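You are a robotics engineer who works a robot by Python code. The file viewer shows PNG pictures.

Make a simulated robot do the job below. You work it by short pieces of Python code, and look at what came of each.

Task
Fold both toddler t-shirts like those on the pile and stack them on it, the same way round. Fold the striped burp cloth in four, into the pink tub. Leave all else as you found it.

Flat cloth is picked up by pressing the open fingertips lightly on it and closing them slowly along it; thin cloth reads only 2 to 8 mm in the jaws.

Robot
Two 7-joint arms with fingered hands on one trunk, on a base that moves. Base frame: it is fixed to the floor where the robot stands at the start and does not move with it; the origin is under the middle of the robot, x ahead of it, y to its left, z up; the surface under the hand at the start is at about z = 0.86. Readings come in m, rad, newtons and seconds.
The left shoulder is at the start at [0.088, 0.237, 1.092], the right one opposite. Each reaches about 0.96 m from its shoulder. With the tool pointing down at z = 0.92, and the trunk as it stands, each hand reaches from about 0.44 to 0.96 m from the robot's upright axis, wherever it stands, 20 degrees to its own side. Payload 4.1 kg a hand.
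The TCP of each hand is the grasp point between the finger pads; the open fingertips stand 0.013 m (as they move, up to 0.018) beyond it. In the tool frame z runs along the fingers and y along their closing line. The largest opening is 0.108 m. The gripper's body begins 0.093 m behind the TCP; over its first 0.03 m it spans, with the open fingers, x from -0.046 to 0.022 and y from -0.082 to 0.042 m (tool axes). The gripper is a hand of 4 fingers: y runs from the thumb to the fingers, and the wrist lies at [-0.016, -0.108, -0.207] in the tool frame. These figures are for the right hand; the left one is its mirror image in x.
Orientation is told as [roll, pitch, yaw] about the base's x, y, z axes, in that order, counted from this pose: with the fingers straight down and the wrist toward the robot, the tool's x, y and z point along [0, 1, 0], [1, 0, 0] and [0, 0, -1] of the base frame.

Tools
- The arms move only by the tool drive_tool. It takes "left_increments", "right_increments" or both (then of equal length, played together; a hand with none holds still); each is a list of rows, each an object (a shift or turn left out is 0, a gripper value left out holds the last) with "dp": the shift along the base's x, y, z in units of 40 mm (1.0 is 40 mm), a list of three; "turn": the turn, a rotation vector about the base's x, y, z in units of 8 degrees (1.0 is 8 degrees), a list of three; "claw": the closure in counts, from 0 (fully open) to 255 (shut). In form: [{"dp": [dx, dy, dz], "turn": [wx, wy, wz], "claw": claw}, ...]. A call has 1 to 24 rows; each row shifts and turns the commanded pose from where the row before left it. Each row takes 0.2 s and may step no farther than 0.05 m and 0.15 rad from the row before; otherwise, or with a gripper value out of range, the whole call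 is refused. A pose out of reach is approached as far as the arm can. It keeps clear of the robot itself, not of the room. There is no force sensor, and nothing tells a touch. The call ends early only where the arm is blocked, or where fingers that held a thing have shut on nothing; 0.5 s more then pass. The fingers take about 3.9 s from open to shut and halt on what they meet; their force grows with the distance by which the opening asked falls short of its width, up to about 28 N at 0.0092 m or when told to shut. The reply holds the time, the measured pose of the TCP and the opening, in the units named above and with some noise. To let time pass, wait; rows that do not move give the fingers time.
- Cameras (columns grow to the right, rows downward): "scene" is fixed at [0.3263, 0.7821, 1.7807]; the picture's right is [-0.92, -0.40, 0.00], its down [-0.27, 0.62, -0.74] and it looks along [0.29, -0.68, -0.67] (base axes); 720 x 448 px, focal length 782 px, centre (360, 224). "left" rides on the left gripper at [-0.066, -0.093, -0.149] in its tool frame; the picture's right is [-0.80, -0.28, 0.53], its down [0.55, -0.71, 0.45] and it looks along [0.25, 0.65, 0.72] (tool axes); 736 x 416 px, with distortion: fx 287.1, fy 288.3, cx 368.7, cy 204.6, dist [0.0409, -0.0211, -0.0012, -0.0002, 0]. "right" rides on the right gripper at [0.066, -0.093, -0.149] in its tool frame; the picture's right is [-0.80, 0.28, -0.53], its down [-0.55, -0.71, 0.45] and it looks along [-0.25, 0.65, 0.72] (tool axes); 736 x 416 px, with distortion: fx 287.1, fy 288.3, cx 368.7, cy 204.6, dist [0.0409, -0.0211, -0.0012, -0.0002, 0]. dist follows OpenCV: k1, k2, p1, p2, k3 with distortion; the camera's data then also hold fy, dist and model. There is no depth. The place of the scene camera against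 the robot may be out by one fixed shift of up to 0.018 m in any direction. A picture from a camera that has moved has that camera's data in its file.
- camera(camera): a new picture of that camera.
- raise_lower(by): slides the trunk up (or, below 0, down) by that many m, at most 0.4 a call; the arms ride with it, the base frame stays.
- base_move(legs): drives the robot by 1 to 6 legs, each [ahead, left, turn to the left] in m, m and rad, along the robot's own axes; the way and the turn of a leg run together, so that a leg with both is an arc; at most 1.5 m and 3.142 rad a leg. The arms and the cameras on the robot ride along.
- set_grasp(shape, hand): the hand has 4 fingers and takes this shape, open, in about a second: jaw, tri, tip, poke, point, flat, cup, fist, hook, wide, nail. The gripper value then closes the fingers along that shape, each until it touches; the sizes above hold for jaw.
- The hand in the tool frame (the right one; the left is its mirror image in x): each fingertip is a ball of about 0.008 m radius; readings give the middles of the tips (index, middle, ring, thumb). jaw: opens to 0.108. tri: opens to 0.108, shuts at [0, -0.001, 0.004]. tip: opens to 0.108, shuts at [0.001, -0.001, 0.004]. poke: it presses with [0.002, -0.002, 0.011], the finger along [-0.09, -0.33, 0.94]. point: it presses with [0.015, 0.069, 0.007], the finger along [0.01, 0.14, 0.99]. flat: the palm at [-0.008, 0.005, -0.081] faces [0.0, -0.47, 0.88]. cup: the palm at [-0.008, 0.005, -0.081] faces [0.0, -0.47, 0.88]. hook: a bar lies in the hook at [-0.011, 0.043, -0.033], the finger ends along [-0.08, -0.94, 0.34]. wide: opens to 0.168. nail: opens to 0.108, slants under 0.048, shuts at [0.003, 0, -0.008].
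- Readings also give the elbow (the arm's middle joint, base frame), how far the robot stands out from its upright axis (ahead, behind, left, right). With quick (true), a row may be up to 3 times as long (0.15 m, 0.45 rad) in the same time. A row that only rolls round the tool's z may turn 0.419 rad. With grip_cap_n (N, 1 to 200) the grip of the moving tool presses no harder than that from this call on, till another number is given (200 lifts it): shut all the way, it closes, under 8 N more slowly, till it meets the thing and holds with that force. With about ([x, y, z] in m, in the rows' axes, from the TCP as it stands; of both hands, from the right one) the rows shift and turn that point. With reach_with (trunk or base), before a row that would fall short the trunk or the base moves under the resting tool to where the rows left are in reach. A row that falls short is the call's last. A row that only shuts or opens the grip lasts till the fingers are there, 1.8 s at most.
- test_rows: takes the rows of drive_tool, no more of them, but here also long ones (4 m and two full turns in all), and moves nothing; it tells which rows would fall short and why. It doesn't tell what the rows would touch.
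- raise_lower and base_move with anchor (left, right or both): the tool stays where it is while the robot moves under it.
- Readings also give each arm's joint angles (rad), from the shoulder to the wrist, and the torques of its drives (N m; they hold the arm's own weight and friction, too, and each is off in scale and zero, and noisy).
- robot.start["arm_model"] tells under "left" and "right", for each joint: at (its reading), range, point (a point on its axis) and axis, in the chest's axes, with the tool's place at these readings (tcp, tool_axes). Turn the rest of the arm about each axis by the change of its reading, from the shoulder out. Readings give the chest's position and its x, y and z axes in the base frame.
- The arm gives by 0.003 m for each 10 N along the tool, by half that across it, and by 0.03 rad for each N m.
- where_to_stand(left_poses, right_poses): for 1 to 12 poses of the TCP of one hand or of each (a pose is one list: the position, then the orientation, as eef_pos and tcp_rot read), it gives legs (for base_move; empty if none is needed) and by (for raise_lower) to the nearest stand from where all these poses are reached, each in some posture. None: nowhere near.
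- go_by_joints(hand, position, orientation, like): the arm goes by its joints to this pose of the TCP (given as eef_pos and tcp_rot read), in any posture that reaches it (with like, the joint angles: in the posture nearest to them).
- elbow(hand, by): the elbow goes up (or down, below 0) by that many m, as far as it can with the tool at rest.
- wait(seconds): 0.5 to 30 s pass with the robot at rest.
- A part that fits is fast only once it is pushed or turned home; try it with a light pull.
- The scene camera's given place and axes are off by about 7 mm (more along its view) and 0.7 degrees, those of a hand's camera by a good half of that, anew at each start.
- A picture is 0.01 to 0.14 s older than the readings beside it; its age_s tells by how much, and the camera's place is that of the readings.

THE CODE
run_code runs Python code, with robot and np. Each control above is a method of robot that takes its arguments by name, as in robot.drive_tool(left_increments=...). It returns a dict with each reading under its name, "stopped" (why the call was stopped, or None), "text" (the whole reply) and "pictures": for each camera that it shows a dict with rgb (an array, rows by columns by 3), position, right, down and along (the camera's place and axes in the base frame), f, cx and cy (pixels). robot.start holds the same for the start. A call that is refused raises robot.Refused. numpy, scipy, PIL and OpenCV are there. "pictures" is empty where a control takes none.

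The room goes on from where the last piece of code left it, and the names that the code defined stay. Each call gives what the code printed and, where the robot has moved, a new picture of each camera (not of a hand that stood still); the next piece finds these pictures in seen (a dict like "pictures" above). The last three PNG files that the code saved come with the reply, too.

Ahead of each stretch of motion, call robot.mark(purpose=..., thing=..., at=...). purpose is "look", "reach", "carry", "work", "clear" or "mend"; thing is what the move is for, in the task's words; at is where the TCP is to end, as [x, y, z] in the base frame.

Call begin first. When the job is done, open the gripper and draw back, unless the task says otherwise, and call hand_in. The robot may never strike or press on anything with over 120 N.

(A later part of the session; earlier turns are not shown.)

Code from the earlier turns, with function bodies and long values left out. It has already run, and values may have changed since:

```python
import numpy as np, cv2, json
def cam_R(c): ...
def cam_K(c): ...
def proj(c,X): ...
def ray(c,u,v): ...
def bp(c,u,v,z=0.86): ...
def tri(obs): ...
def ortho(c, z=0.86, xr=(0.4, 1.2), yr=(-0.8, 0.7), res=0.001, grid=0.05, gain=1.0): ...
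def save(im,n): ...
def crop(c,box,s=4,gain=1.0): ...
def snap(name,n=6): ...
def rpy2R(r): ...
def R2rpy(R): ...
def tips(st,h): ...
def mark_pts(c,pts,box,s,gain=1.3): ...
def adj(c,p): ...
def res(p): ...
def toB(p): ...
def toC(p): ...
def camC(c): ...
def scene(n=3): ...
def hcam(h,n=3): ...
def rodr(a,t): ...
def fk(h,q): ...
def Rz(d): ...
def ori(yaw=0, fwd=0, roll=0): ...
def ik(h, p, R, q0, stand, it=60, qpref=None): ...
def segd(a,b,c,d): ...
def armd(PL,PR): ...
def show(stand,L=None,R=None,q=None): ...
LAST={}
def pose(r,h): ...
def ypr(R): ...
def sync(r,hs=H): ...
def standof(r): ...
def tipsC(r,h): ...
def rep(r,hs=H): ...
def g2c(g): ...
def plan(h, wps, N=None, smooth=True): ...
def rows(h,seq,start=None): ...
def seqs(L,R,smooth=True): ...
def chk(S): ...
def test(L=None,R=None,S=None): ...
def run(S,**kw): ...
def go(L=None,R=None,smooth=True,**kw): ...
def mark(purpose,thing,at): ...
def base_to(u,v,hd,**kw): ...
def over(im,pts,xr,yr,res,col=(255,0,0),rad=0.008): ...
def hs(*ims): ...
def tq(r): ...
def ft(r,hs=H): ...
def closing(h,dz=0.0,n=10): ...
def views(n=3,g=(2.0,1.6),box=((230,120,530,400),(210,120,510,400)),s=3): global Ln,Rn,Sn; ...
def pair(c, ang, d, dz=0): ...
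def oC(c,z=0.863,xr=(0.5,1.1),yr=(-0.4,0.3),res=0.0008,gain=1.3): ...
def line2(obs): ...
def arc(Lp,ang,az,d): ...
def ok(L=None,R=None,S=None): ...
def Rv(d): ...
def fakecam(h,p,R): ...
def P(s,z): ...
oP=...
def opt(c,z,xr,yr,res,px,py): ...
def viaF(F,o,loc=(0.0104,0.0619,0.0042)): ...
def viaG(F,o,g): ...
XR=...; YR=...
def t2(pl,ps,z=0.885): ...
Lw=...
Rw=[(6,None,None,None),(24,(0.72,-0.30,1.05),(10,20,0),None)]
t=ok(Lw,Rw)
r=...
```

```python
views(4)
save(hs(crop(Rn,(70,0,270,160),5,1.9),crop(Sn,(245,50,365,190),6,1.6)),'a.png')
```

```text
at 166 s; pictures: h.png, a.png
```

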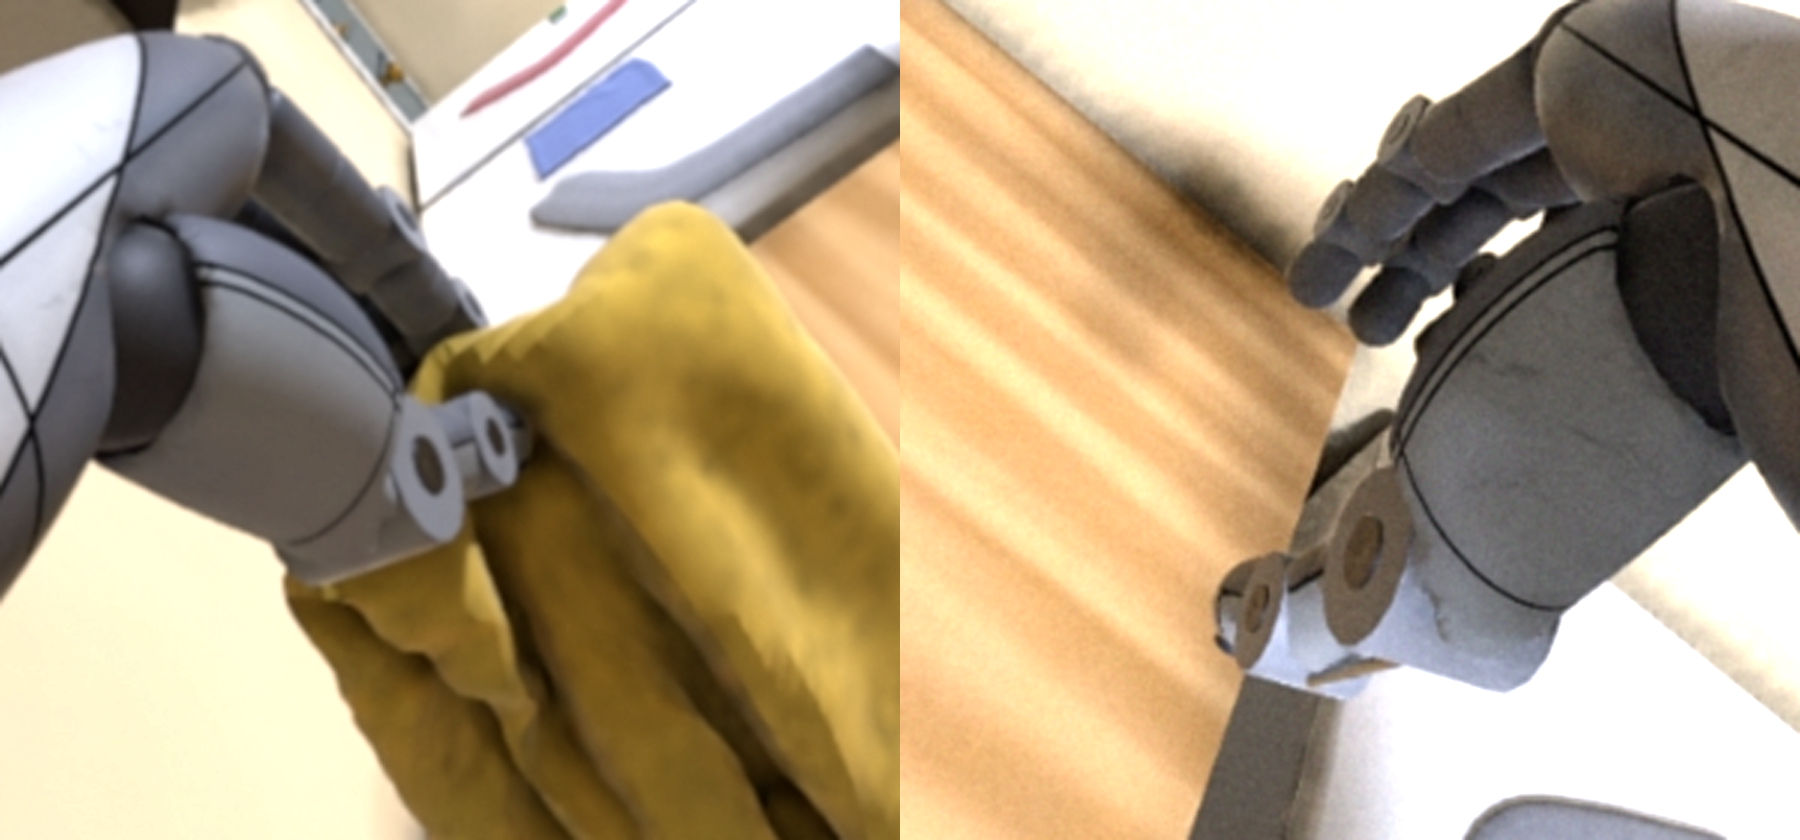

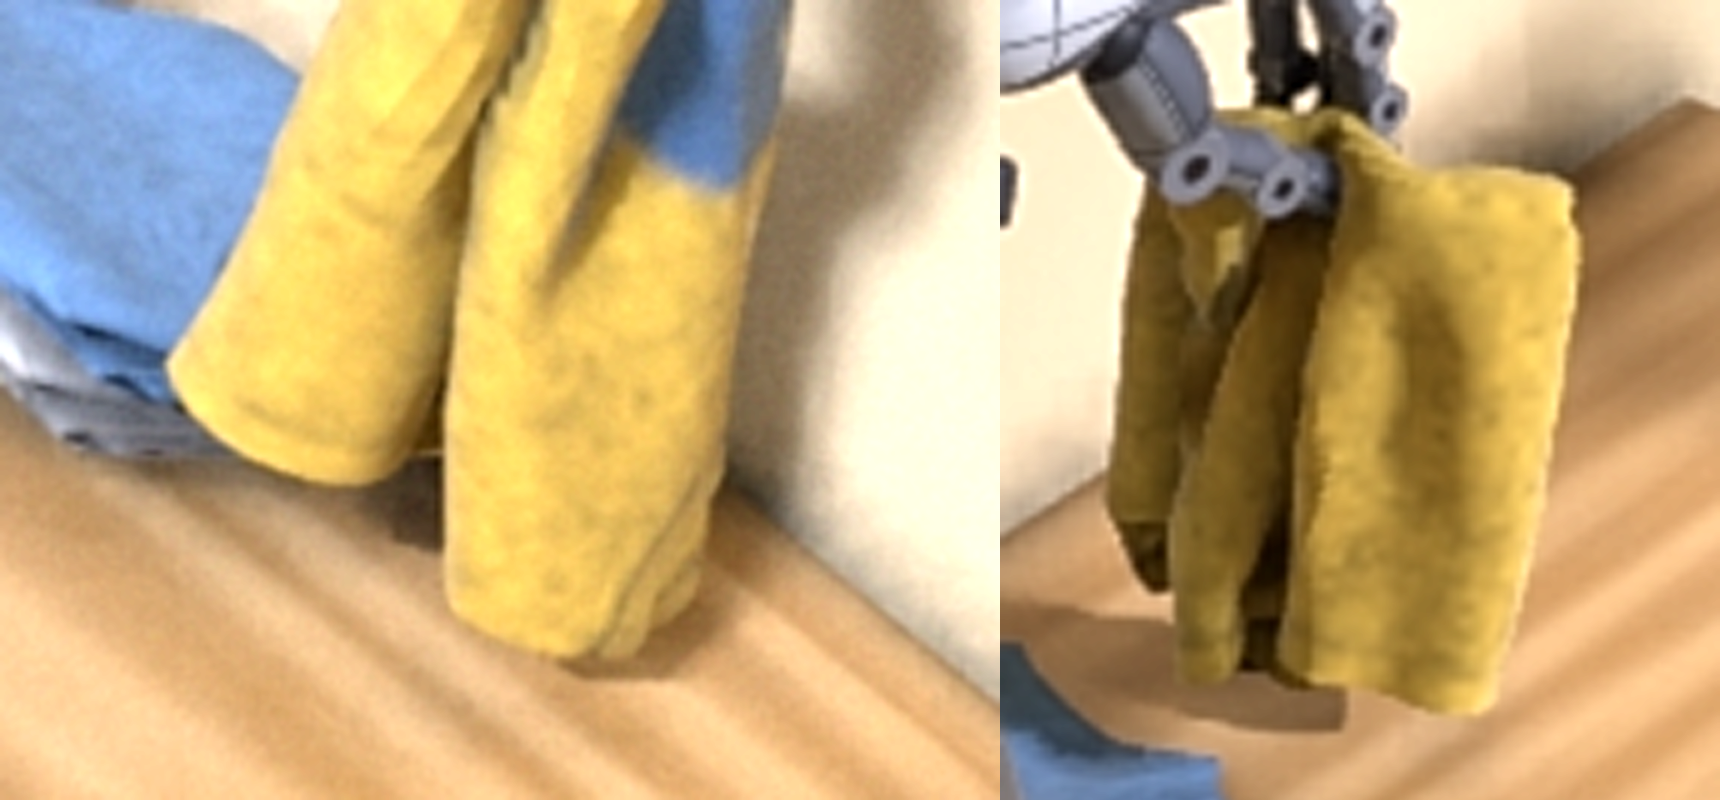

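```python
print(tri([(Rn,104,74),(Sn,291.7,160.8)])); print(tri([(Rn,146,96),(Sn,326.7,168.7),(Ln,569,375)]))
for nm,c,uv in [('chest bottom',Rn,(184,131)),('collar',Rn,(209,118)),('far bottom',Sn,(271,148)),('far hem',Sn,(279,163))]:
    d=ray(c,*uv); print(nm,[np.round(bp(c,*uv,z),3) for z in (0.89,0.905,0.92)])
Lw=[(6,(0.975,0.045,1.075),(-96,30,0),None),(10,(0.978,0.075,1.045),(-96,32,0),None),(16,(0.985,0.15,1.01),(-96,34,0),None),(22,(0.991,0.205,0.95),(-96,36,0),None),(24,(0.993,0.218,0.93),(-96,36,0),None)]
print(ok(Lw,None))
q={'left':np.array(r['left_joint angles'])}
for w in Lw: q=show(standof(r),(w[1],w[2]),None,q)
```

```text
(array([0.89688129, 0.05135145, 0.92277565]), [array([12.7, -7.9]), array([4.6, 8.5])])
(array([0.87098619, 0.00532467, 0.91511225]), [array([-18.6,   2.1]), array([-2.2, -2.8]), array([-20.8,  -7.6])])
chest bottom [array([ 0.92 , -0.037,  0.89 ]), array([ 0.901, -0.05 ,  0.905]), array([ 0.881, -0.062,  0.92 ])]
collar [array([ 0.985, -0.023,  0.89 ]), array([ 0.962, -0.037,  0.905]), array([ 0.939, -0.05 ,  0.92 ])]
far bottom [array([1.008, 0.004, 0.89 ]), array([0.993, 0.018, 0.905]), array([0.978, 0.032, 0.92 ])]
far hem [array([0.964, 0.028, 0.89 ]), array([0.95 , 0.042, 0.905]), array([0.936, 0.055, 0.92 ])]
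left hand would fall short: row 23, 24 (row 23: the arm is stretched; short by 0.008 m and 0.0 rad; the last pose is in reach with the trunk moved by 
  left ((0.975, 0.045, 1.075), (-96, 30, 0)) err 0.000 0.0 [ 1.2   0.56 -0.36  0.94  1.85 -1.41 -1.02] elbow [0.69 0.35 1.13] wrist [1.01 0.24 1.2 ]
  left ((0.978, 0.075, 1.045), (-96, 32, 0)) err 0.000 0.0 [ 1.14  0.57 -0.3   0.92  1.86 -1.44 -1.1 ] elbow [0.69 0.36 1.11] wrist [1.02 0.27 1.16]
  left ((0.985, 0.15, 1.01), (-96, 34, 0)) err 0.000 0.0 [ 1.09  0.61 -0.22  0.78  1.89 -1.56 -1.25] elbow [0.68 0.39 1.11] wrist [1.02 0.35 1.12]
  left ((0.991, 0.205, 0.95), (-96, 36, 0)) err 0.004 0.5 [ 1.14  0.55  0.1   0.42  1.58 -1.73 -1.54] elbow [0.69 0.37 1.12] wrist [1.02 0.41 1.06]
  left ((0.993, 0.218, 0.93), (-96, 36, 0)) err 0.052 8.7 [ 1.03  0.55  0.15  0.43  1.58 -1.75 -1.47] elbow [0.67 0.38 1.08] wrist [1.   0.44 0.99]
at 166 s; pictures: scene
```

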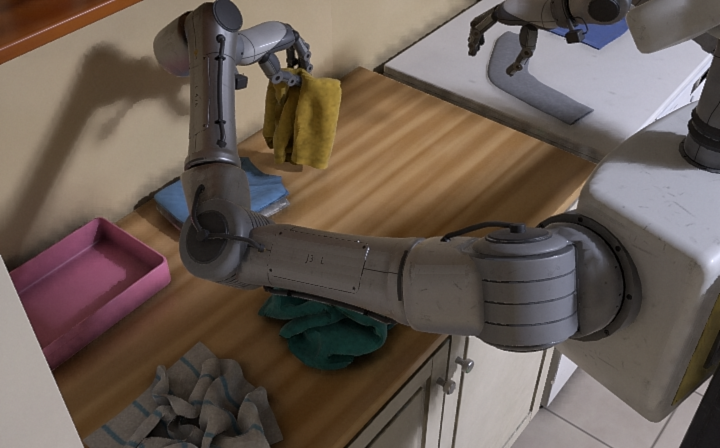

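```python
def A(ang,rad,u): a=np.radians(ang); return (u,0.062+rad*np.sin(a),0.897+rad*np.cos(a))
Lw=[(6,(0.97,0.036,1.075),(-94,28,0),None),(9,A(-4,0.16,0.972),(-94,29,0),None),(13,A(20,0.159,0.974),(-93,31,0),None),(17,A(45,0.16,0.977),(-92,33,2),None),(21,A(66,0.161,0.98),(-91,34,3),None),(24,A(78,0.163,0.982),(-91,35,3),None)]
t=ok(Lw,None); print(t,Lw[-1])
if t.startswith('every'):
    mark('carry','yellow toddler t-shirt',Lw[-1][1]); r=go(Lw,None); ft(r,['left']); views(4)
    save(hs(crop(Rn,(0,0,200,160),5,1.9),crop(Sn,(130,110,320,270),5,1.6)),'h.png')
```

```text
every row is in reach (24, (0.982, np.float64(0.22143805891961033), np.float64(0.9308896056032948)), (-91, 35, 3), None)
t 171.8 stopped: None stand [  0.185   0.101 -12.118   1.196]
  left [0.9845 0.2228 0.9315] [-90.7  35.    2.5] d [2.5 1.4 0.6] gap 0.0052 tipz [0.9266 0.9268 0.9265 0.922 ] q [ 0.86  0.71 -0.2   0.94  1.95 -1.44 -1.33] elb [0.65 0.45 1.05]
  tips left [[-0.0041, 0.0135, 0.0055], [0.0107, 0.011, 0.0042], [0.0267, 0.0056, 0.0014], [-0.0024, -0.0026, -0.0001]]
at 172 s; pictures: scene, left, h.png
```

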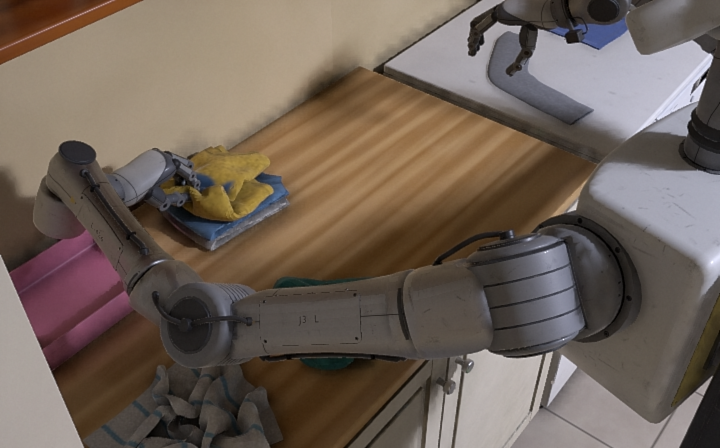

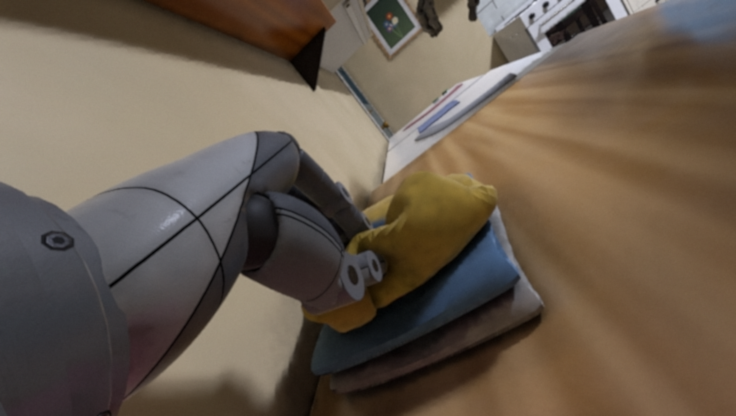

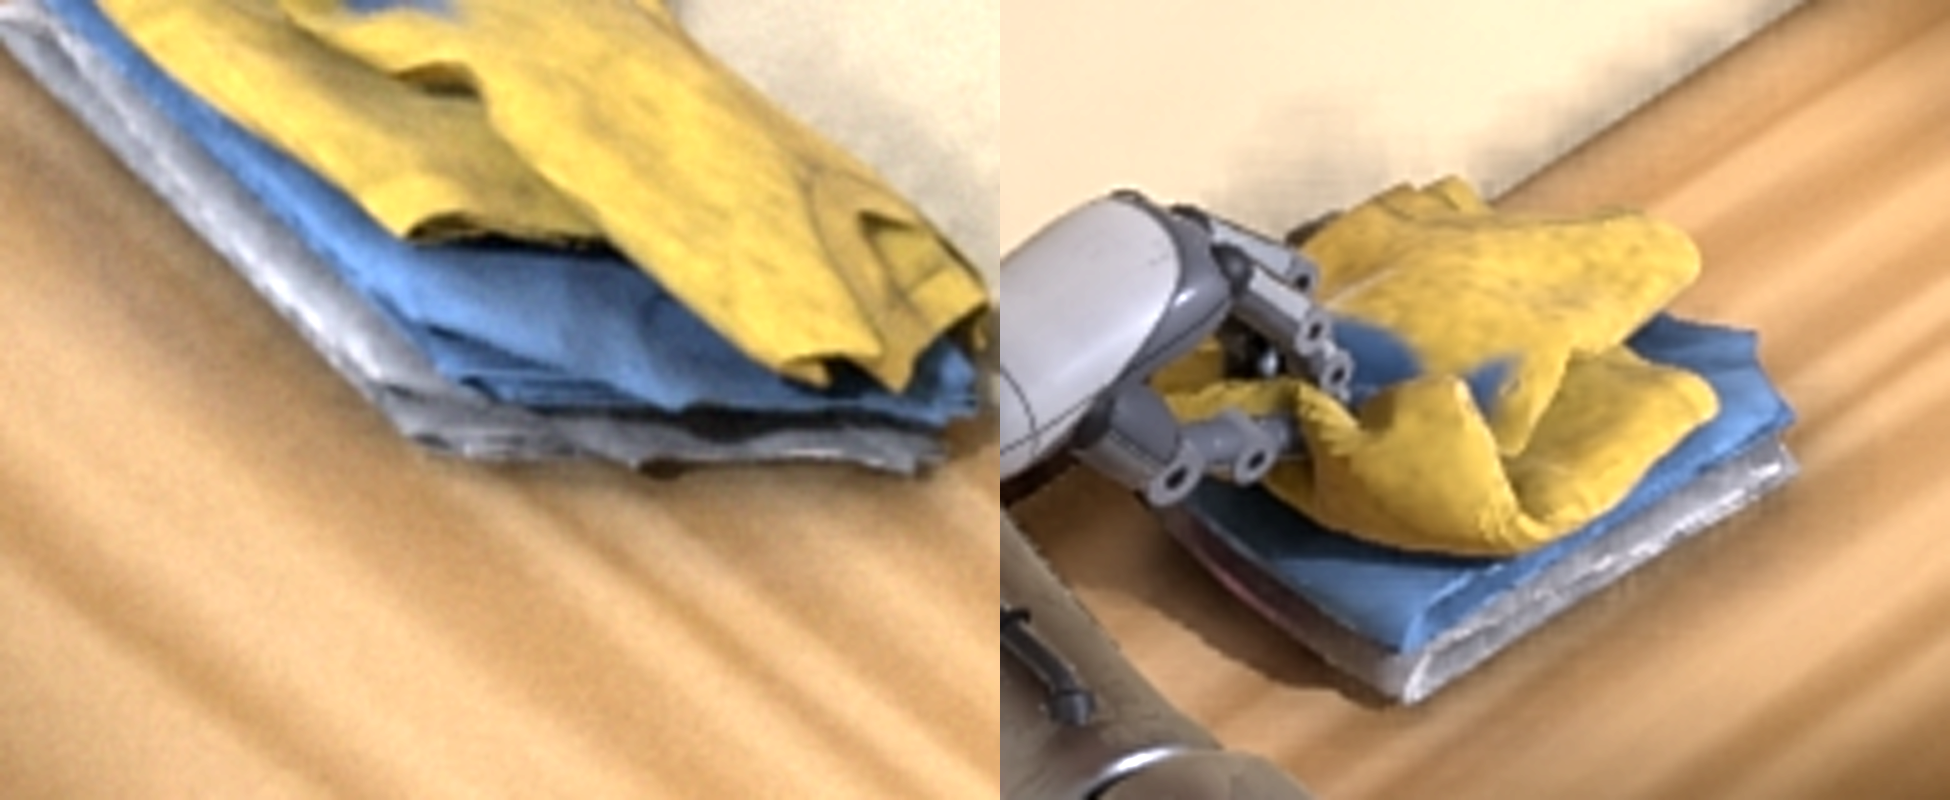

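```python
Lw=[(3,(0.982,0.226,0.926),(-91,35,3),0.012),(8,(0.982,0.236,0.932),(-91,30,3),0.035),(12,(0.978,0.262,0.955),(-88,22,3),0.05),(22,(0.90,0.25,1.02),(-55,5,0),0.07)]
t=ok(Lw,None); print(t)
q={'left':np.array(r['left_joint angles'])}
for w in Lw: q=show(standof(r),(w[1],w[2]),None,q)
if t.startswith('every'):
    mark('clear','yellow toddler t-shirt',Lw[-1][1]); r=go(Lw,None); views(4)
    XR,YR=(0.84,1.14),(-0.03,0.32); save(hs(oP(Ln,1.6,0.915,XR,YR),oP(Sn,1.5,0.915,XR,YR)),'h.png')
    save(hs(crop(Rn,(0,0,200,160),5,1.9),crop(Sn,(130,110,320,270),5,1.6)),'c.png')
```

```text
every row is in reach
  left ((0.982, 0.226, 0.926), (-91, 35, 3)) err 0.000 0.0 [ 0.89  0.67 -0.16  0.84  1.89 -1.49 -1.38] elbow [0.65 0.44 1.05] wrist [0.99 0.43 1.03]
  left ((0.982, 0.236, 0.932), (-91, 30, 3)) err 0.000 0.0 [ 0.9   0.7  -0.19  0.91  1.85 -1.48 -1.32] elbow [0.65 0.44 1.06] wrist [0.99 0.43 1.06]
  left ((0.978, 0.262, 0.955), (-88, 22, 3)) err 0.000 0.0 [ 0.88  0.81 -0.28  1.09  1.82 -1.43 -1.16] elbow [0.64 0.48 1.07] wrist [0.98 0.44 1.11]
  left ((0.9, 0.25, 1.02), (-55, 5, 0)) err 0.000 0.0 [ 0.76  1.08 -0.46  1.88  1.36 -1.2   0.02] elbow [0.59 0.57 1.1 ] wrist [0.84 0.36 1.22]
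t 180.0 stopped: None stand [  0.185   0.101 -12.118   1.196]
  left [0.9023 0.2505 1.0201] [-54.7   4.9  -0.2] d [2.3 0.5 0.1] gap 0.0702 tipz [1.0121 1.0112 1.0155 1.0052] q [ 0.76  1.1  -0.46  1.92  1.36 -1.19  0.05] elb [0.59 0.57 1.11]
at 180 s; pictures: scene, left, h.png, c.png
```

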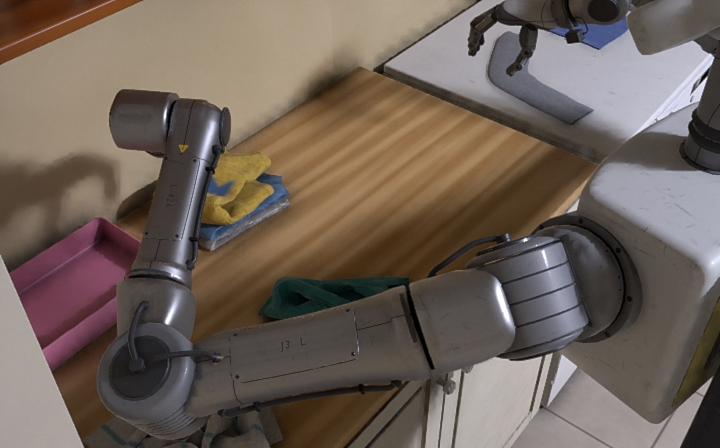

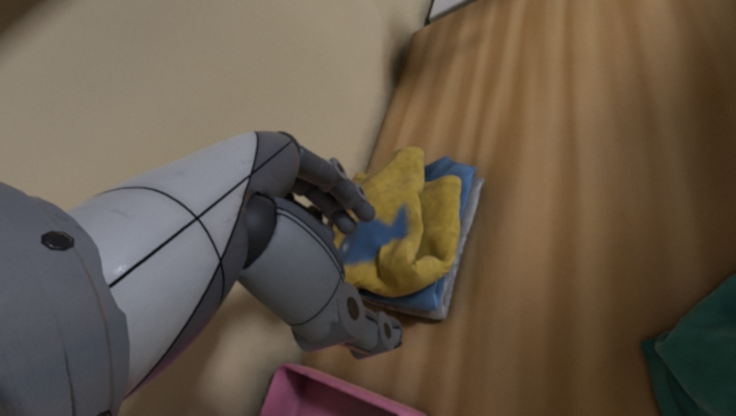

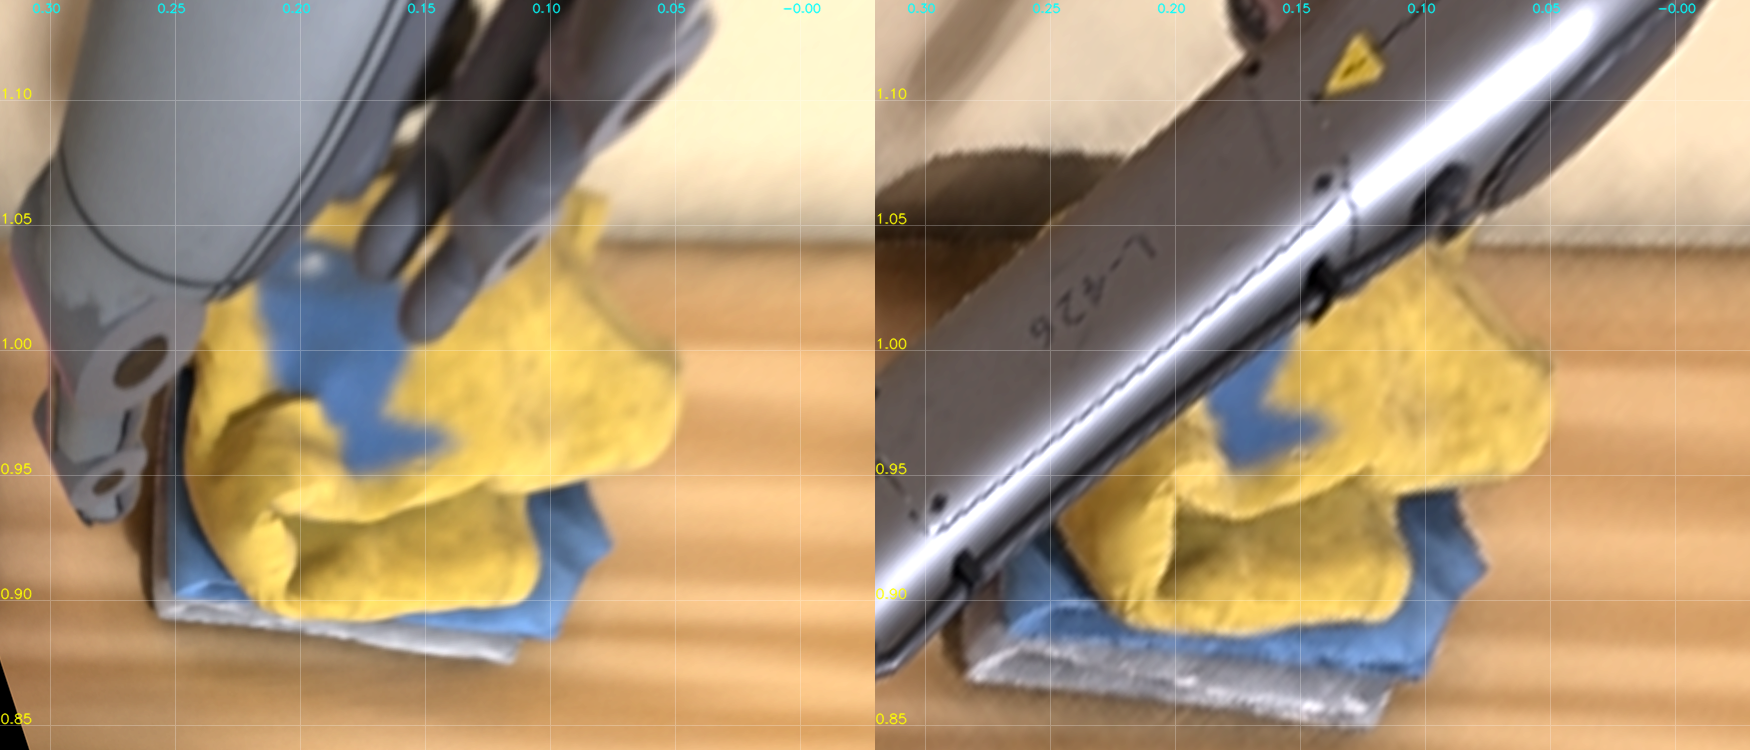

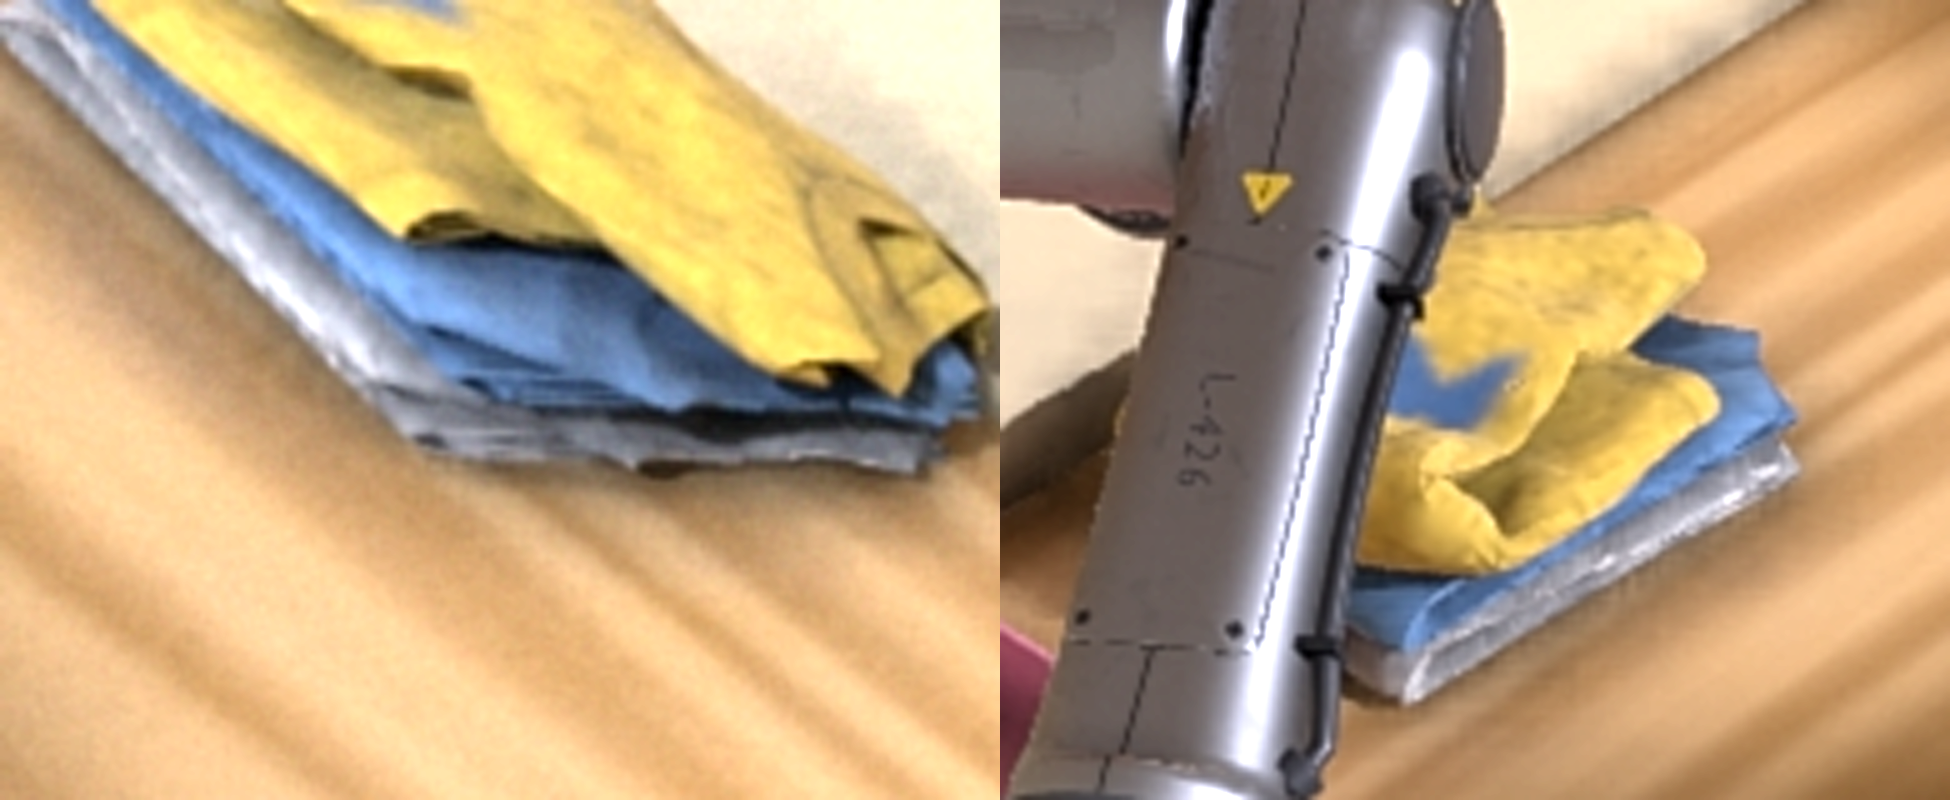

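```python
def clear(S,verbose=False):
    stand=standof(LAST['r']); msg=[]; PP={}
    for h,sq in S.items():
        q=np.array(LAST['r'][h+'_joint angles']); PP[h]=[]
        for i in list(range(1,len(sq)-1,2))+[len(sq)-1]:
            p,R,c=sq[i]; q,e1,e2,Pj=ik(h,p,R,q,stand,it=25); el,wr=Pj[3],Pj[5]; PP[h].append(Pj)
            if el[0]>0.42 and el[1]>0.54: msg.append('%s elbow cab row %d %s'%(h,i,np.round(el,2)))
            if el[0]>0.43 and el[2]<0.95: msg.append('%s elbow low row %d %s'%(h,i,np.round(el,2)))
            if wr[0]>0.83 and wr[2]>1.255: msg.append('%s wrist shelf row %d %s'%(h,i,np.round(wr,2)))
            if wr[0]>1.025 or (wr[1]>0.545 and wr[0]>0.42) or (wr[0]>0.44 and wr[2]<0.935): msg.append('%s wrist row %d %s'%(h,i,np.round(wr,2)))
            if p[0]>0.86 and p[2]>1.24: msg.append('%s tcp shelf row %d'%(h,i))
        if verbose: print(h,'end q',np.round(q,2),'elbow',np.round(el,2),'wrist',np.round(wr,2))
    return msg
def do(L=None,R=None,m=None,smooth=True,force=False,**kw):
    global r
    S=seqs(L,R,smooth); t=ok(S=S); c=clear(S)
    if not t.startswith('every') or (c and not force): print('NOT RUN:',t,c[:4]); return False
    if m: mark(m[0],m[1],(S.get('left') or S['right'])[-1][0])
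    r=run(S,**kw); return not r['stopped']
YS='yellow toddler t-shirt'
mark('mend',YS,(0.92,0.25,1.02))
r=base_to(0.15,-0.01,-3)
views(4)
```

```text
t 181.8 stopped: None stand [ 0.151 -0.011 -2.95   1.196]
  left [0.8342 0.2504 1.0197] [-45.6   5.1  -0.1] d [0. 0. 0.] gap 0.0702 tipz [1.0118 1.011  1.0153 1.0046] q [ 0.76  1.11 -0.46  1.92  1.37 -1.19  0.04] elb [0.47 0.52 1.11]
  right [ 0.7438 -0.322   1.0486] [19.1 20.1  0.1] d [0. 0. 0.] gap 0.0604 tipz [1.0487 1.0504 1.0528 1.0243] q [ 0.48  1.17 -0.13  2.01 -2.01  1.05 -2.85] elb [ 0.35 -0.6   1.08]
at 182 s; pictures: scene, right, left, h.png
```

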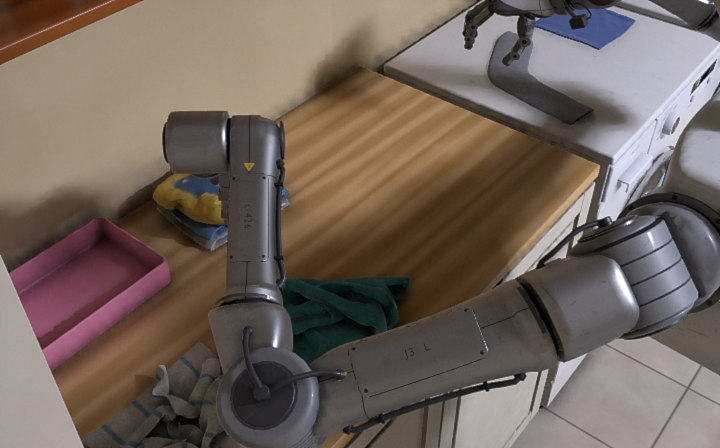

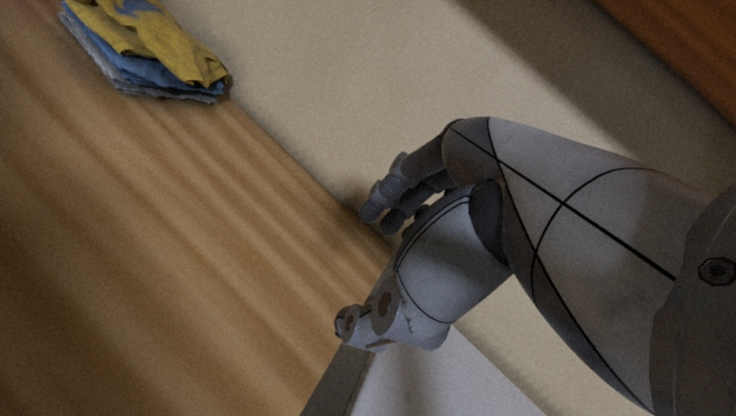

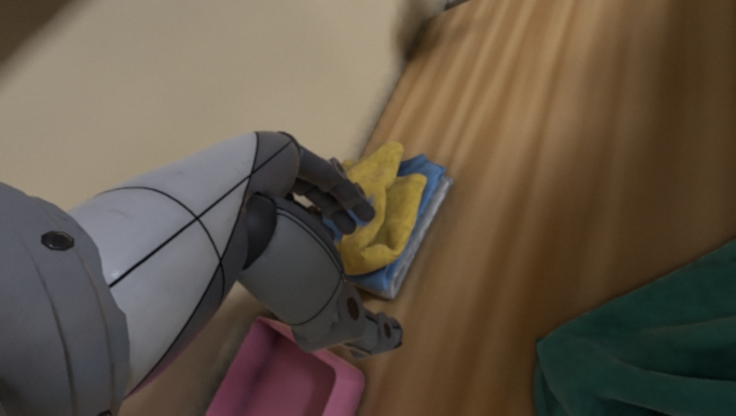

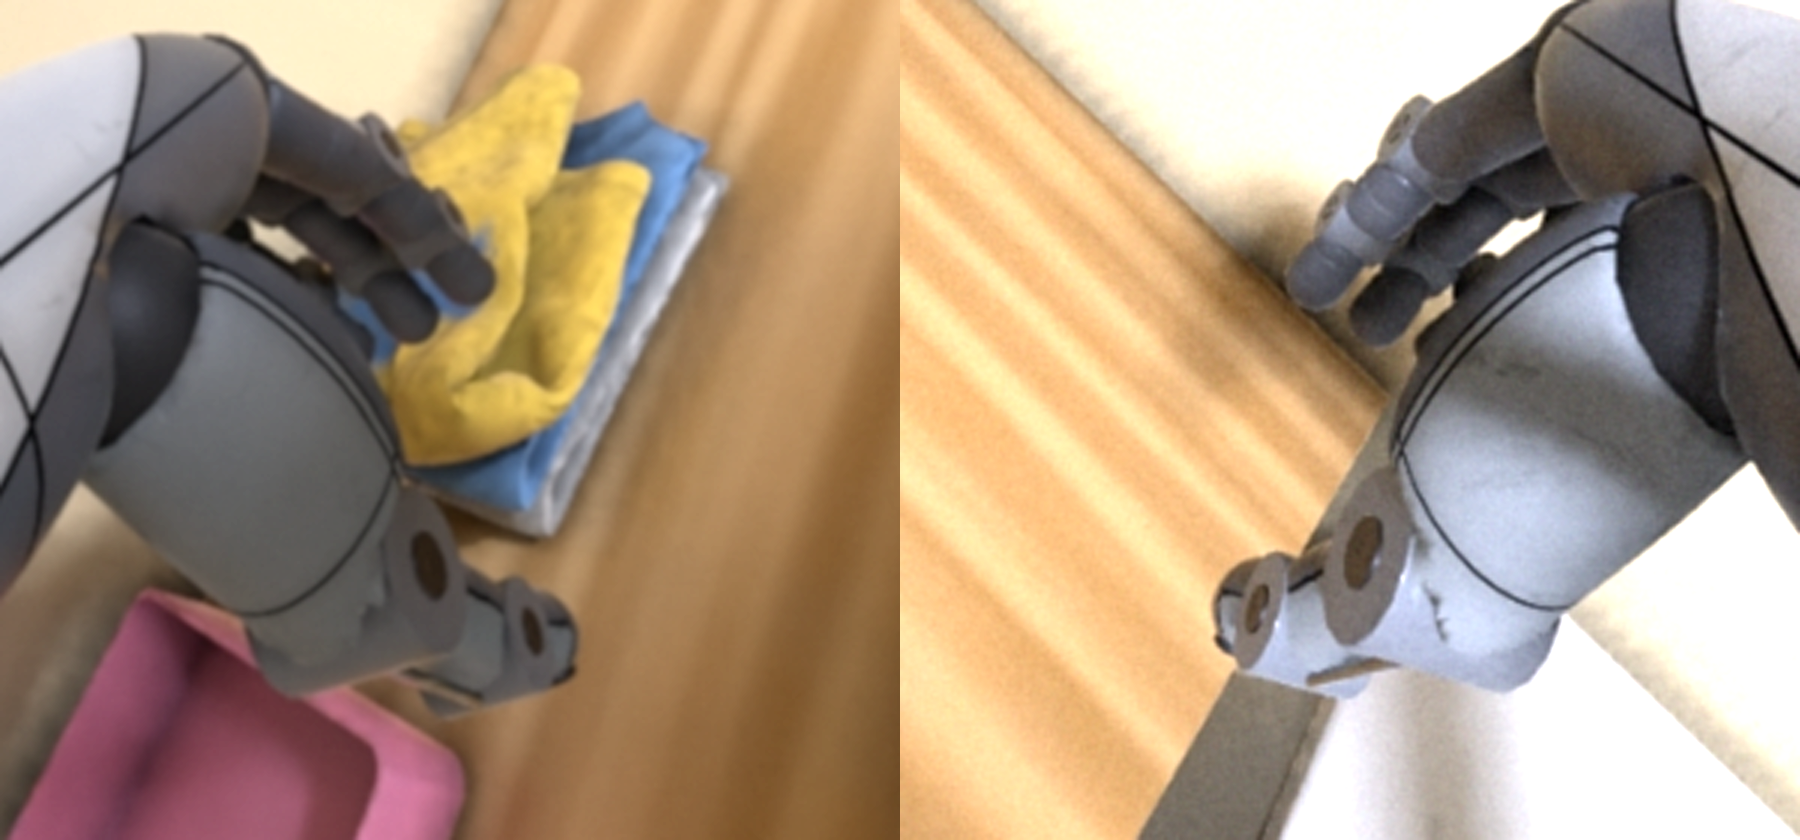

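```python
if do([(14,(0.87,0.27,1.0),(-8,12,0),0.06)],[(14,(0.87,0.0,1.0),(15,15,0),0.055)],('mend',YS)):
    views(5); XR,YR=(0.84,1.14),(-0.03,0.32); save(hs(oP(Ln,1.5,0.915,XR,YR),oP(Rn,1.9,0.915,XR,YR)),'h.png')
    save(hs(crop(Ln,(370,30,620,230),4,1.5),crop(Rn,(110,30,360,230),4,1.9)),'c.png')
```

```text
t 185.8 stopped: None stand [ 0.151 -0.011 -2.95   1.195]
  left [0.8699 0.2694 1.0004] [-8.3 12.  -0.1] d [-0.1 -0.6  0.4] gap 0.0606 tipz [0.9968 0.9968 0.9998 0.9815] q [ 0.65  0.99 -0.5   2.    0.66 -1.27  0.78] elb [0.47 0.5  1.05]
  right [ 8.7010e-01 -1.0000e-03  1.0001e+00] [14.8 15.2 -0.3] d [ 0.1 -1.   0.1] gap 0.0551 tipz [0.997  0.9973 1.0014 0.9802] q [ 1.11  0.46 -0.71  1.6  -2.61  1.34 -2.41] elb [ 0.58 -0.35  1.08]
at 186 s; pictures: scene, right, left, h.png, c.png
```

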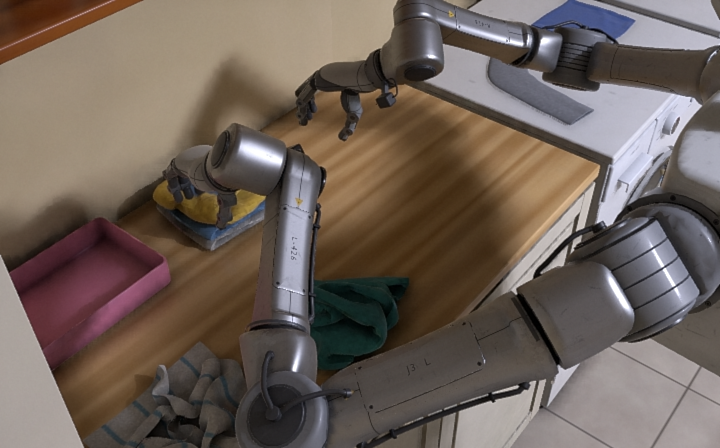

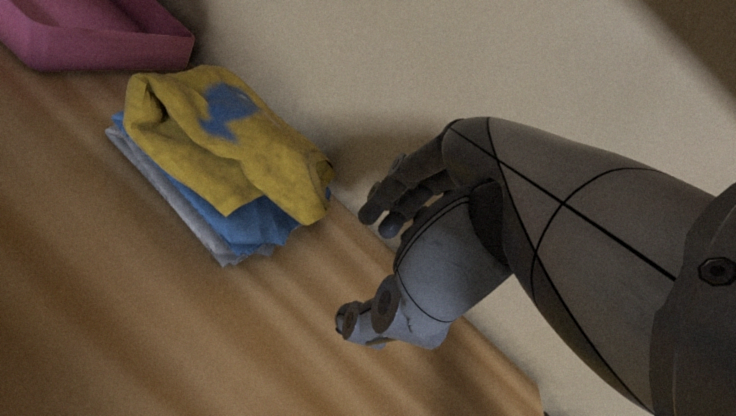

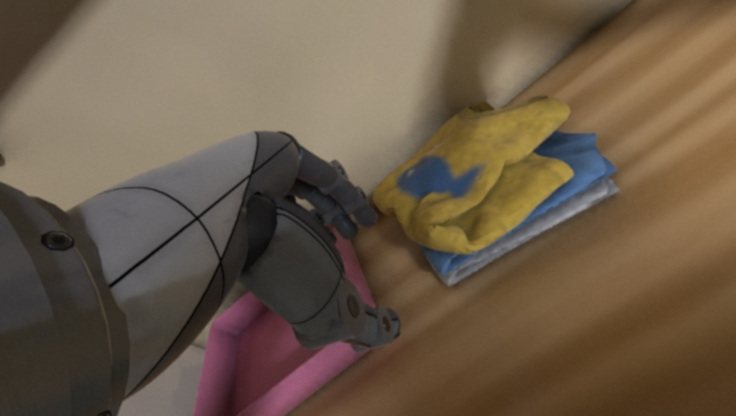

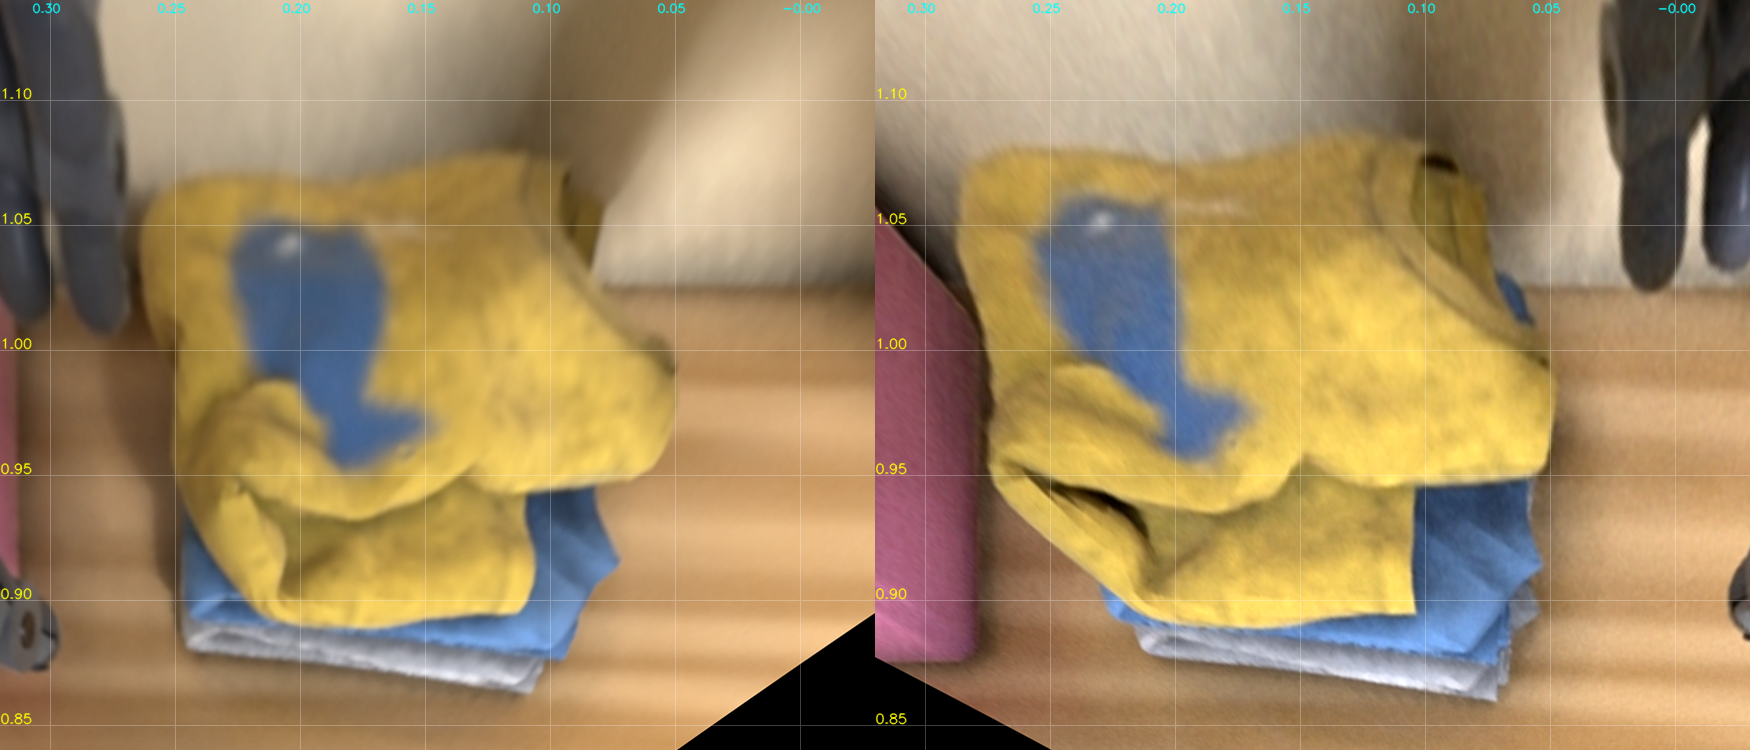

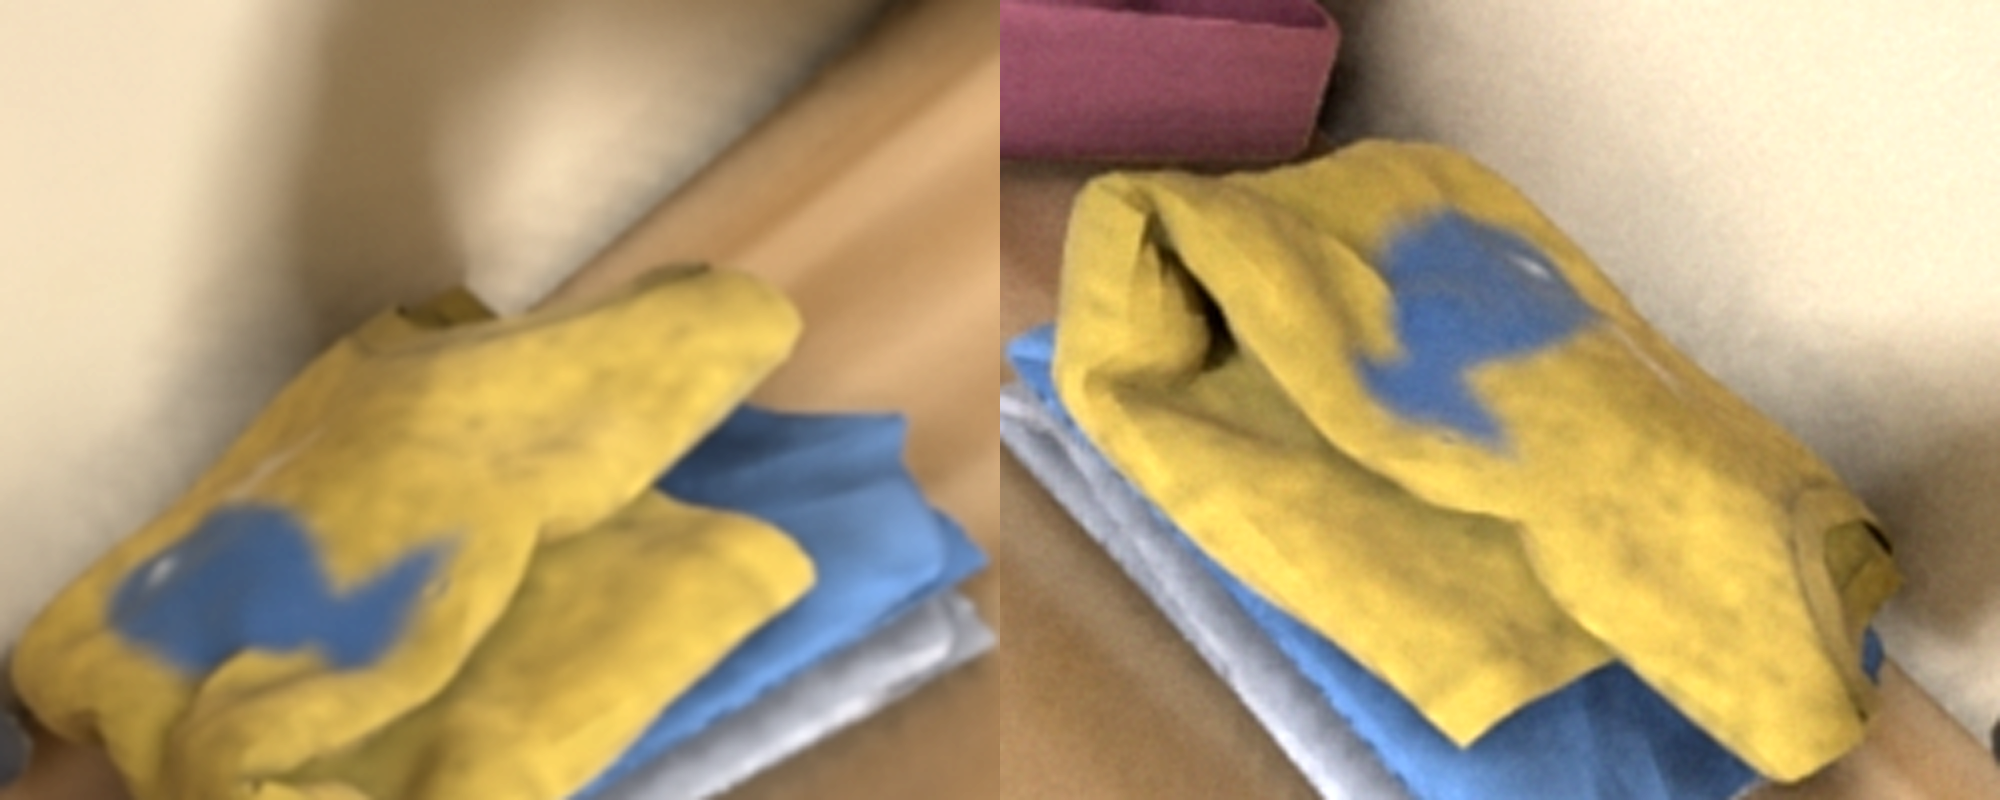

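```python
def t3(pl,pr): return tri([(Ln,370+pl[0]/4,30+pl[1]/4),(Rn,110+(pr[0]-1000)/4,30+pr[1]/4)])
for nm,a_,b_ in [('hem corner',(812,578),(1465,745)),('shoulder',(800,322),(1790,780)),('collar near',(708,265),(1865,718)),('edge notch',(542,522),(1522,520)),('fish eye',(160,572),(1530,265)),('tail tip',(462,538),(1512,455)),('collar far',(398,305),(1892,552)),('tail2',(335,665),(1352,362)),('blue tip',(905,415),(1000+(283-110)*4,(246-30)*4))]:
    X,er=t3(a_,b_); print(nm,np.round(X,3),er)
print(tri([(Ln,434,226),(Rn,146,82)]))
def stereo(c1,c2,xr,yr,zs,res=0.001,win=11):
    cost=[]
    for z in zs:
        a=ortho(c1,z,xr,yr,res,grid=0).astype(np.float32); b=ortho(c2,z,xr,yr,res,grid=0).astype(np.float32)
        f=lambda x:(np.log(x+8)-cv2.GaussianBlur(np.log(x+8),(0,0),9))
        a,b=cv2.GaussianBlur(f(a),(0,0),1.2),cv2.GaussianBlur(f(b),(0,0),1.2)
        B=lambda x:cv2.GaussianBlur(x,(0,0),win/2.5)
        cost.append(B((a*b).sum(2))/np.sqrt(B((a*a).sum(2))*B((b*b).sum(2))+1e-9))
    cost=np.array(cost); return np.array(zs)[cost.argmax(0)],cost.max(0)
zs=np.arange(0.86,0.97,0.002); Z,Cf=stereo(Ln,Rn,(0.86,1.11),(0.02,0.28),zs,win=17)
np.set_printoptions(linewidth=200)
print('v:',np.round(0.28-np.arange(10,260,20)*0.001,2))
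for i in range(10,250,15): print('%.3f'%(1.11-i*0.001),[int((Z[i,j]-0.86)*1000) if Cf[i,j]>0.7 else None for j in range(10,260,20)])
```

```text
hem corner [0.903 0.107 0.905] [array([-0.3, -0.2]), array([-0.3,  0.2])]
shoulder [0.962 0.053 0.908] [array([-0.3, -0.3]), array([-0.3,  0.3])]
collar near [0.991 0.051 0.917] [array([-0.8, -1. ]), array([-0.9,  0.8])]
edge notch [0.938 0.137 0.933] [array([-0.8, -0.9]), array([-0.9,  0.8])]
fish eye [1.012 0.207 0.938] [array([-1. , -1.4]), array([-1.3,  1.2])]
tail tip [0.947 0.151 0.937] [array([-1.2, -1.6]), array([-1.6,  1.3])]
collar far [1.083 0.088 0.909] [array([-0.4, -0.5]), array([-0.5,  0.4])]
tail2 [0.942 0.192 0.932] [array([0.1, 0.2]), array([ 0.2, -0.1])]
blue tip [0.934 0.055 0.891] [array([-0.1, -0.1]), array([-0.1,  0.1])]
(array([0.91346774, 0.22320728, 0.94838194]), [array([-0.9, -1.2]), array([-1.3,  0.9])])
v: [0.27 0.25 0.23 0.21 0.19 0.17 0.15 0.13 0.11 0.09 0.07 0.05 0.03]
1.100 [None, None, None, 66, 50, 86, 98, 108, 96, 80, None, None, 14]
1.085 [None, None, None, None, 58, 88, 102, None, None, 94, 108, 26, 20]
1.070 [None, None, 72, None, None, None, 100, None, None, None, None, 34, 30]
1.055 [None, None, None, None, None, None, 104, None, None, None, None, 42, 36]
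1.040 [None, 100, 88, 90, None, None, None, None, None, 92, None, 56, 42]
1.025 [None, 102, 96, 98, None, None, None, None, None, None, None, None, 48]
1.010 [None, 106, 82, 104, 104, None, None, None, 64, None, None, None, 58]
0.995 [None, None, 80, 78, 82, 84, None, None, 68, None, 54, 54, 42]
0.980 [None, None, 80, 80, 84, 86, 88, None, 74, 64, None, None, 50]
0.965 [None, 80, None, None, 78, 80, 80, None, 50, 52, 52, 50, 18]
0.950 [74, 76, None, 72, 70, 74, 78, None, 68, 60, 30, 50, 30]
0.935 [None, None, None, 68, 68, 70, 70, None, 50, 60, None, None, 44]
0.920 [82, None, None, 0, 0, 68, 66, 56, 54, None, None, 16, 8]
0.905 [14, 0, 0, 2, 2, 2, 48, 52, 0, None, None, 20, 0]
0.890 [4, 6, 10, 20, 10, 8, 12, 12, 8, 8, 6, 8, 4]
0.875 [36, 14, 16, 14, 30, 6, 2, 18, 14, 6, 0, 22, 24]
at 186 s; pictures: none, as the robot has not moved
```

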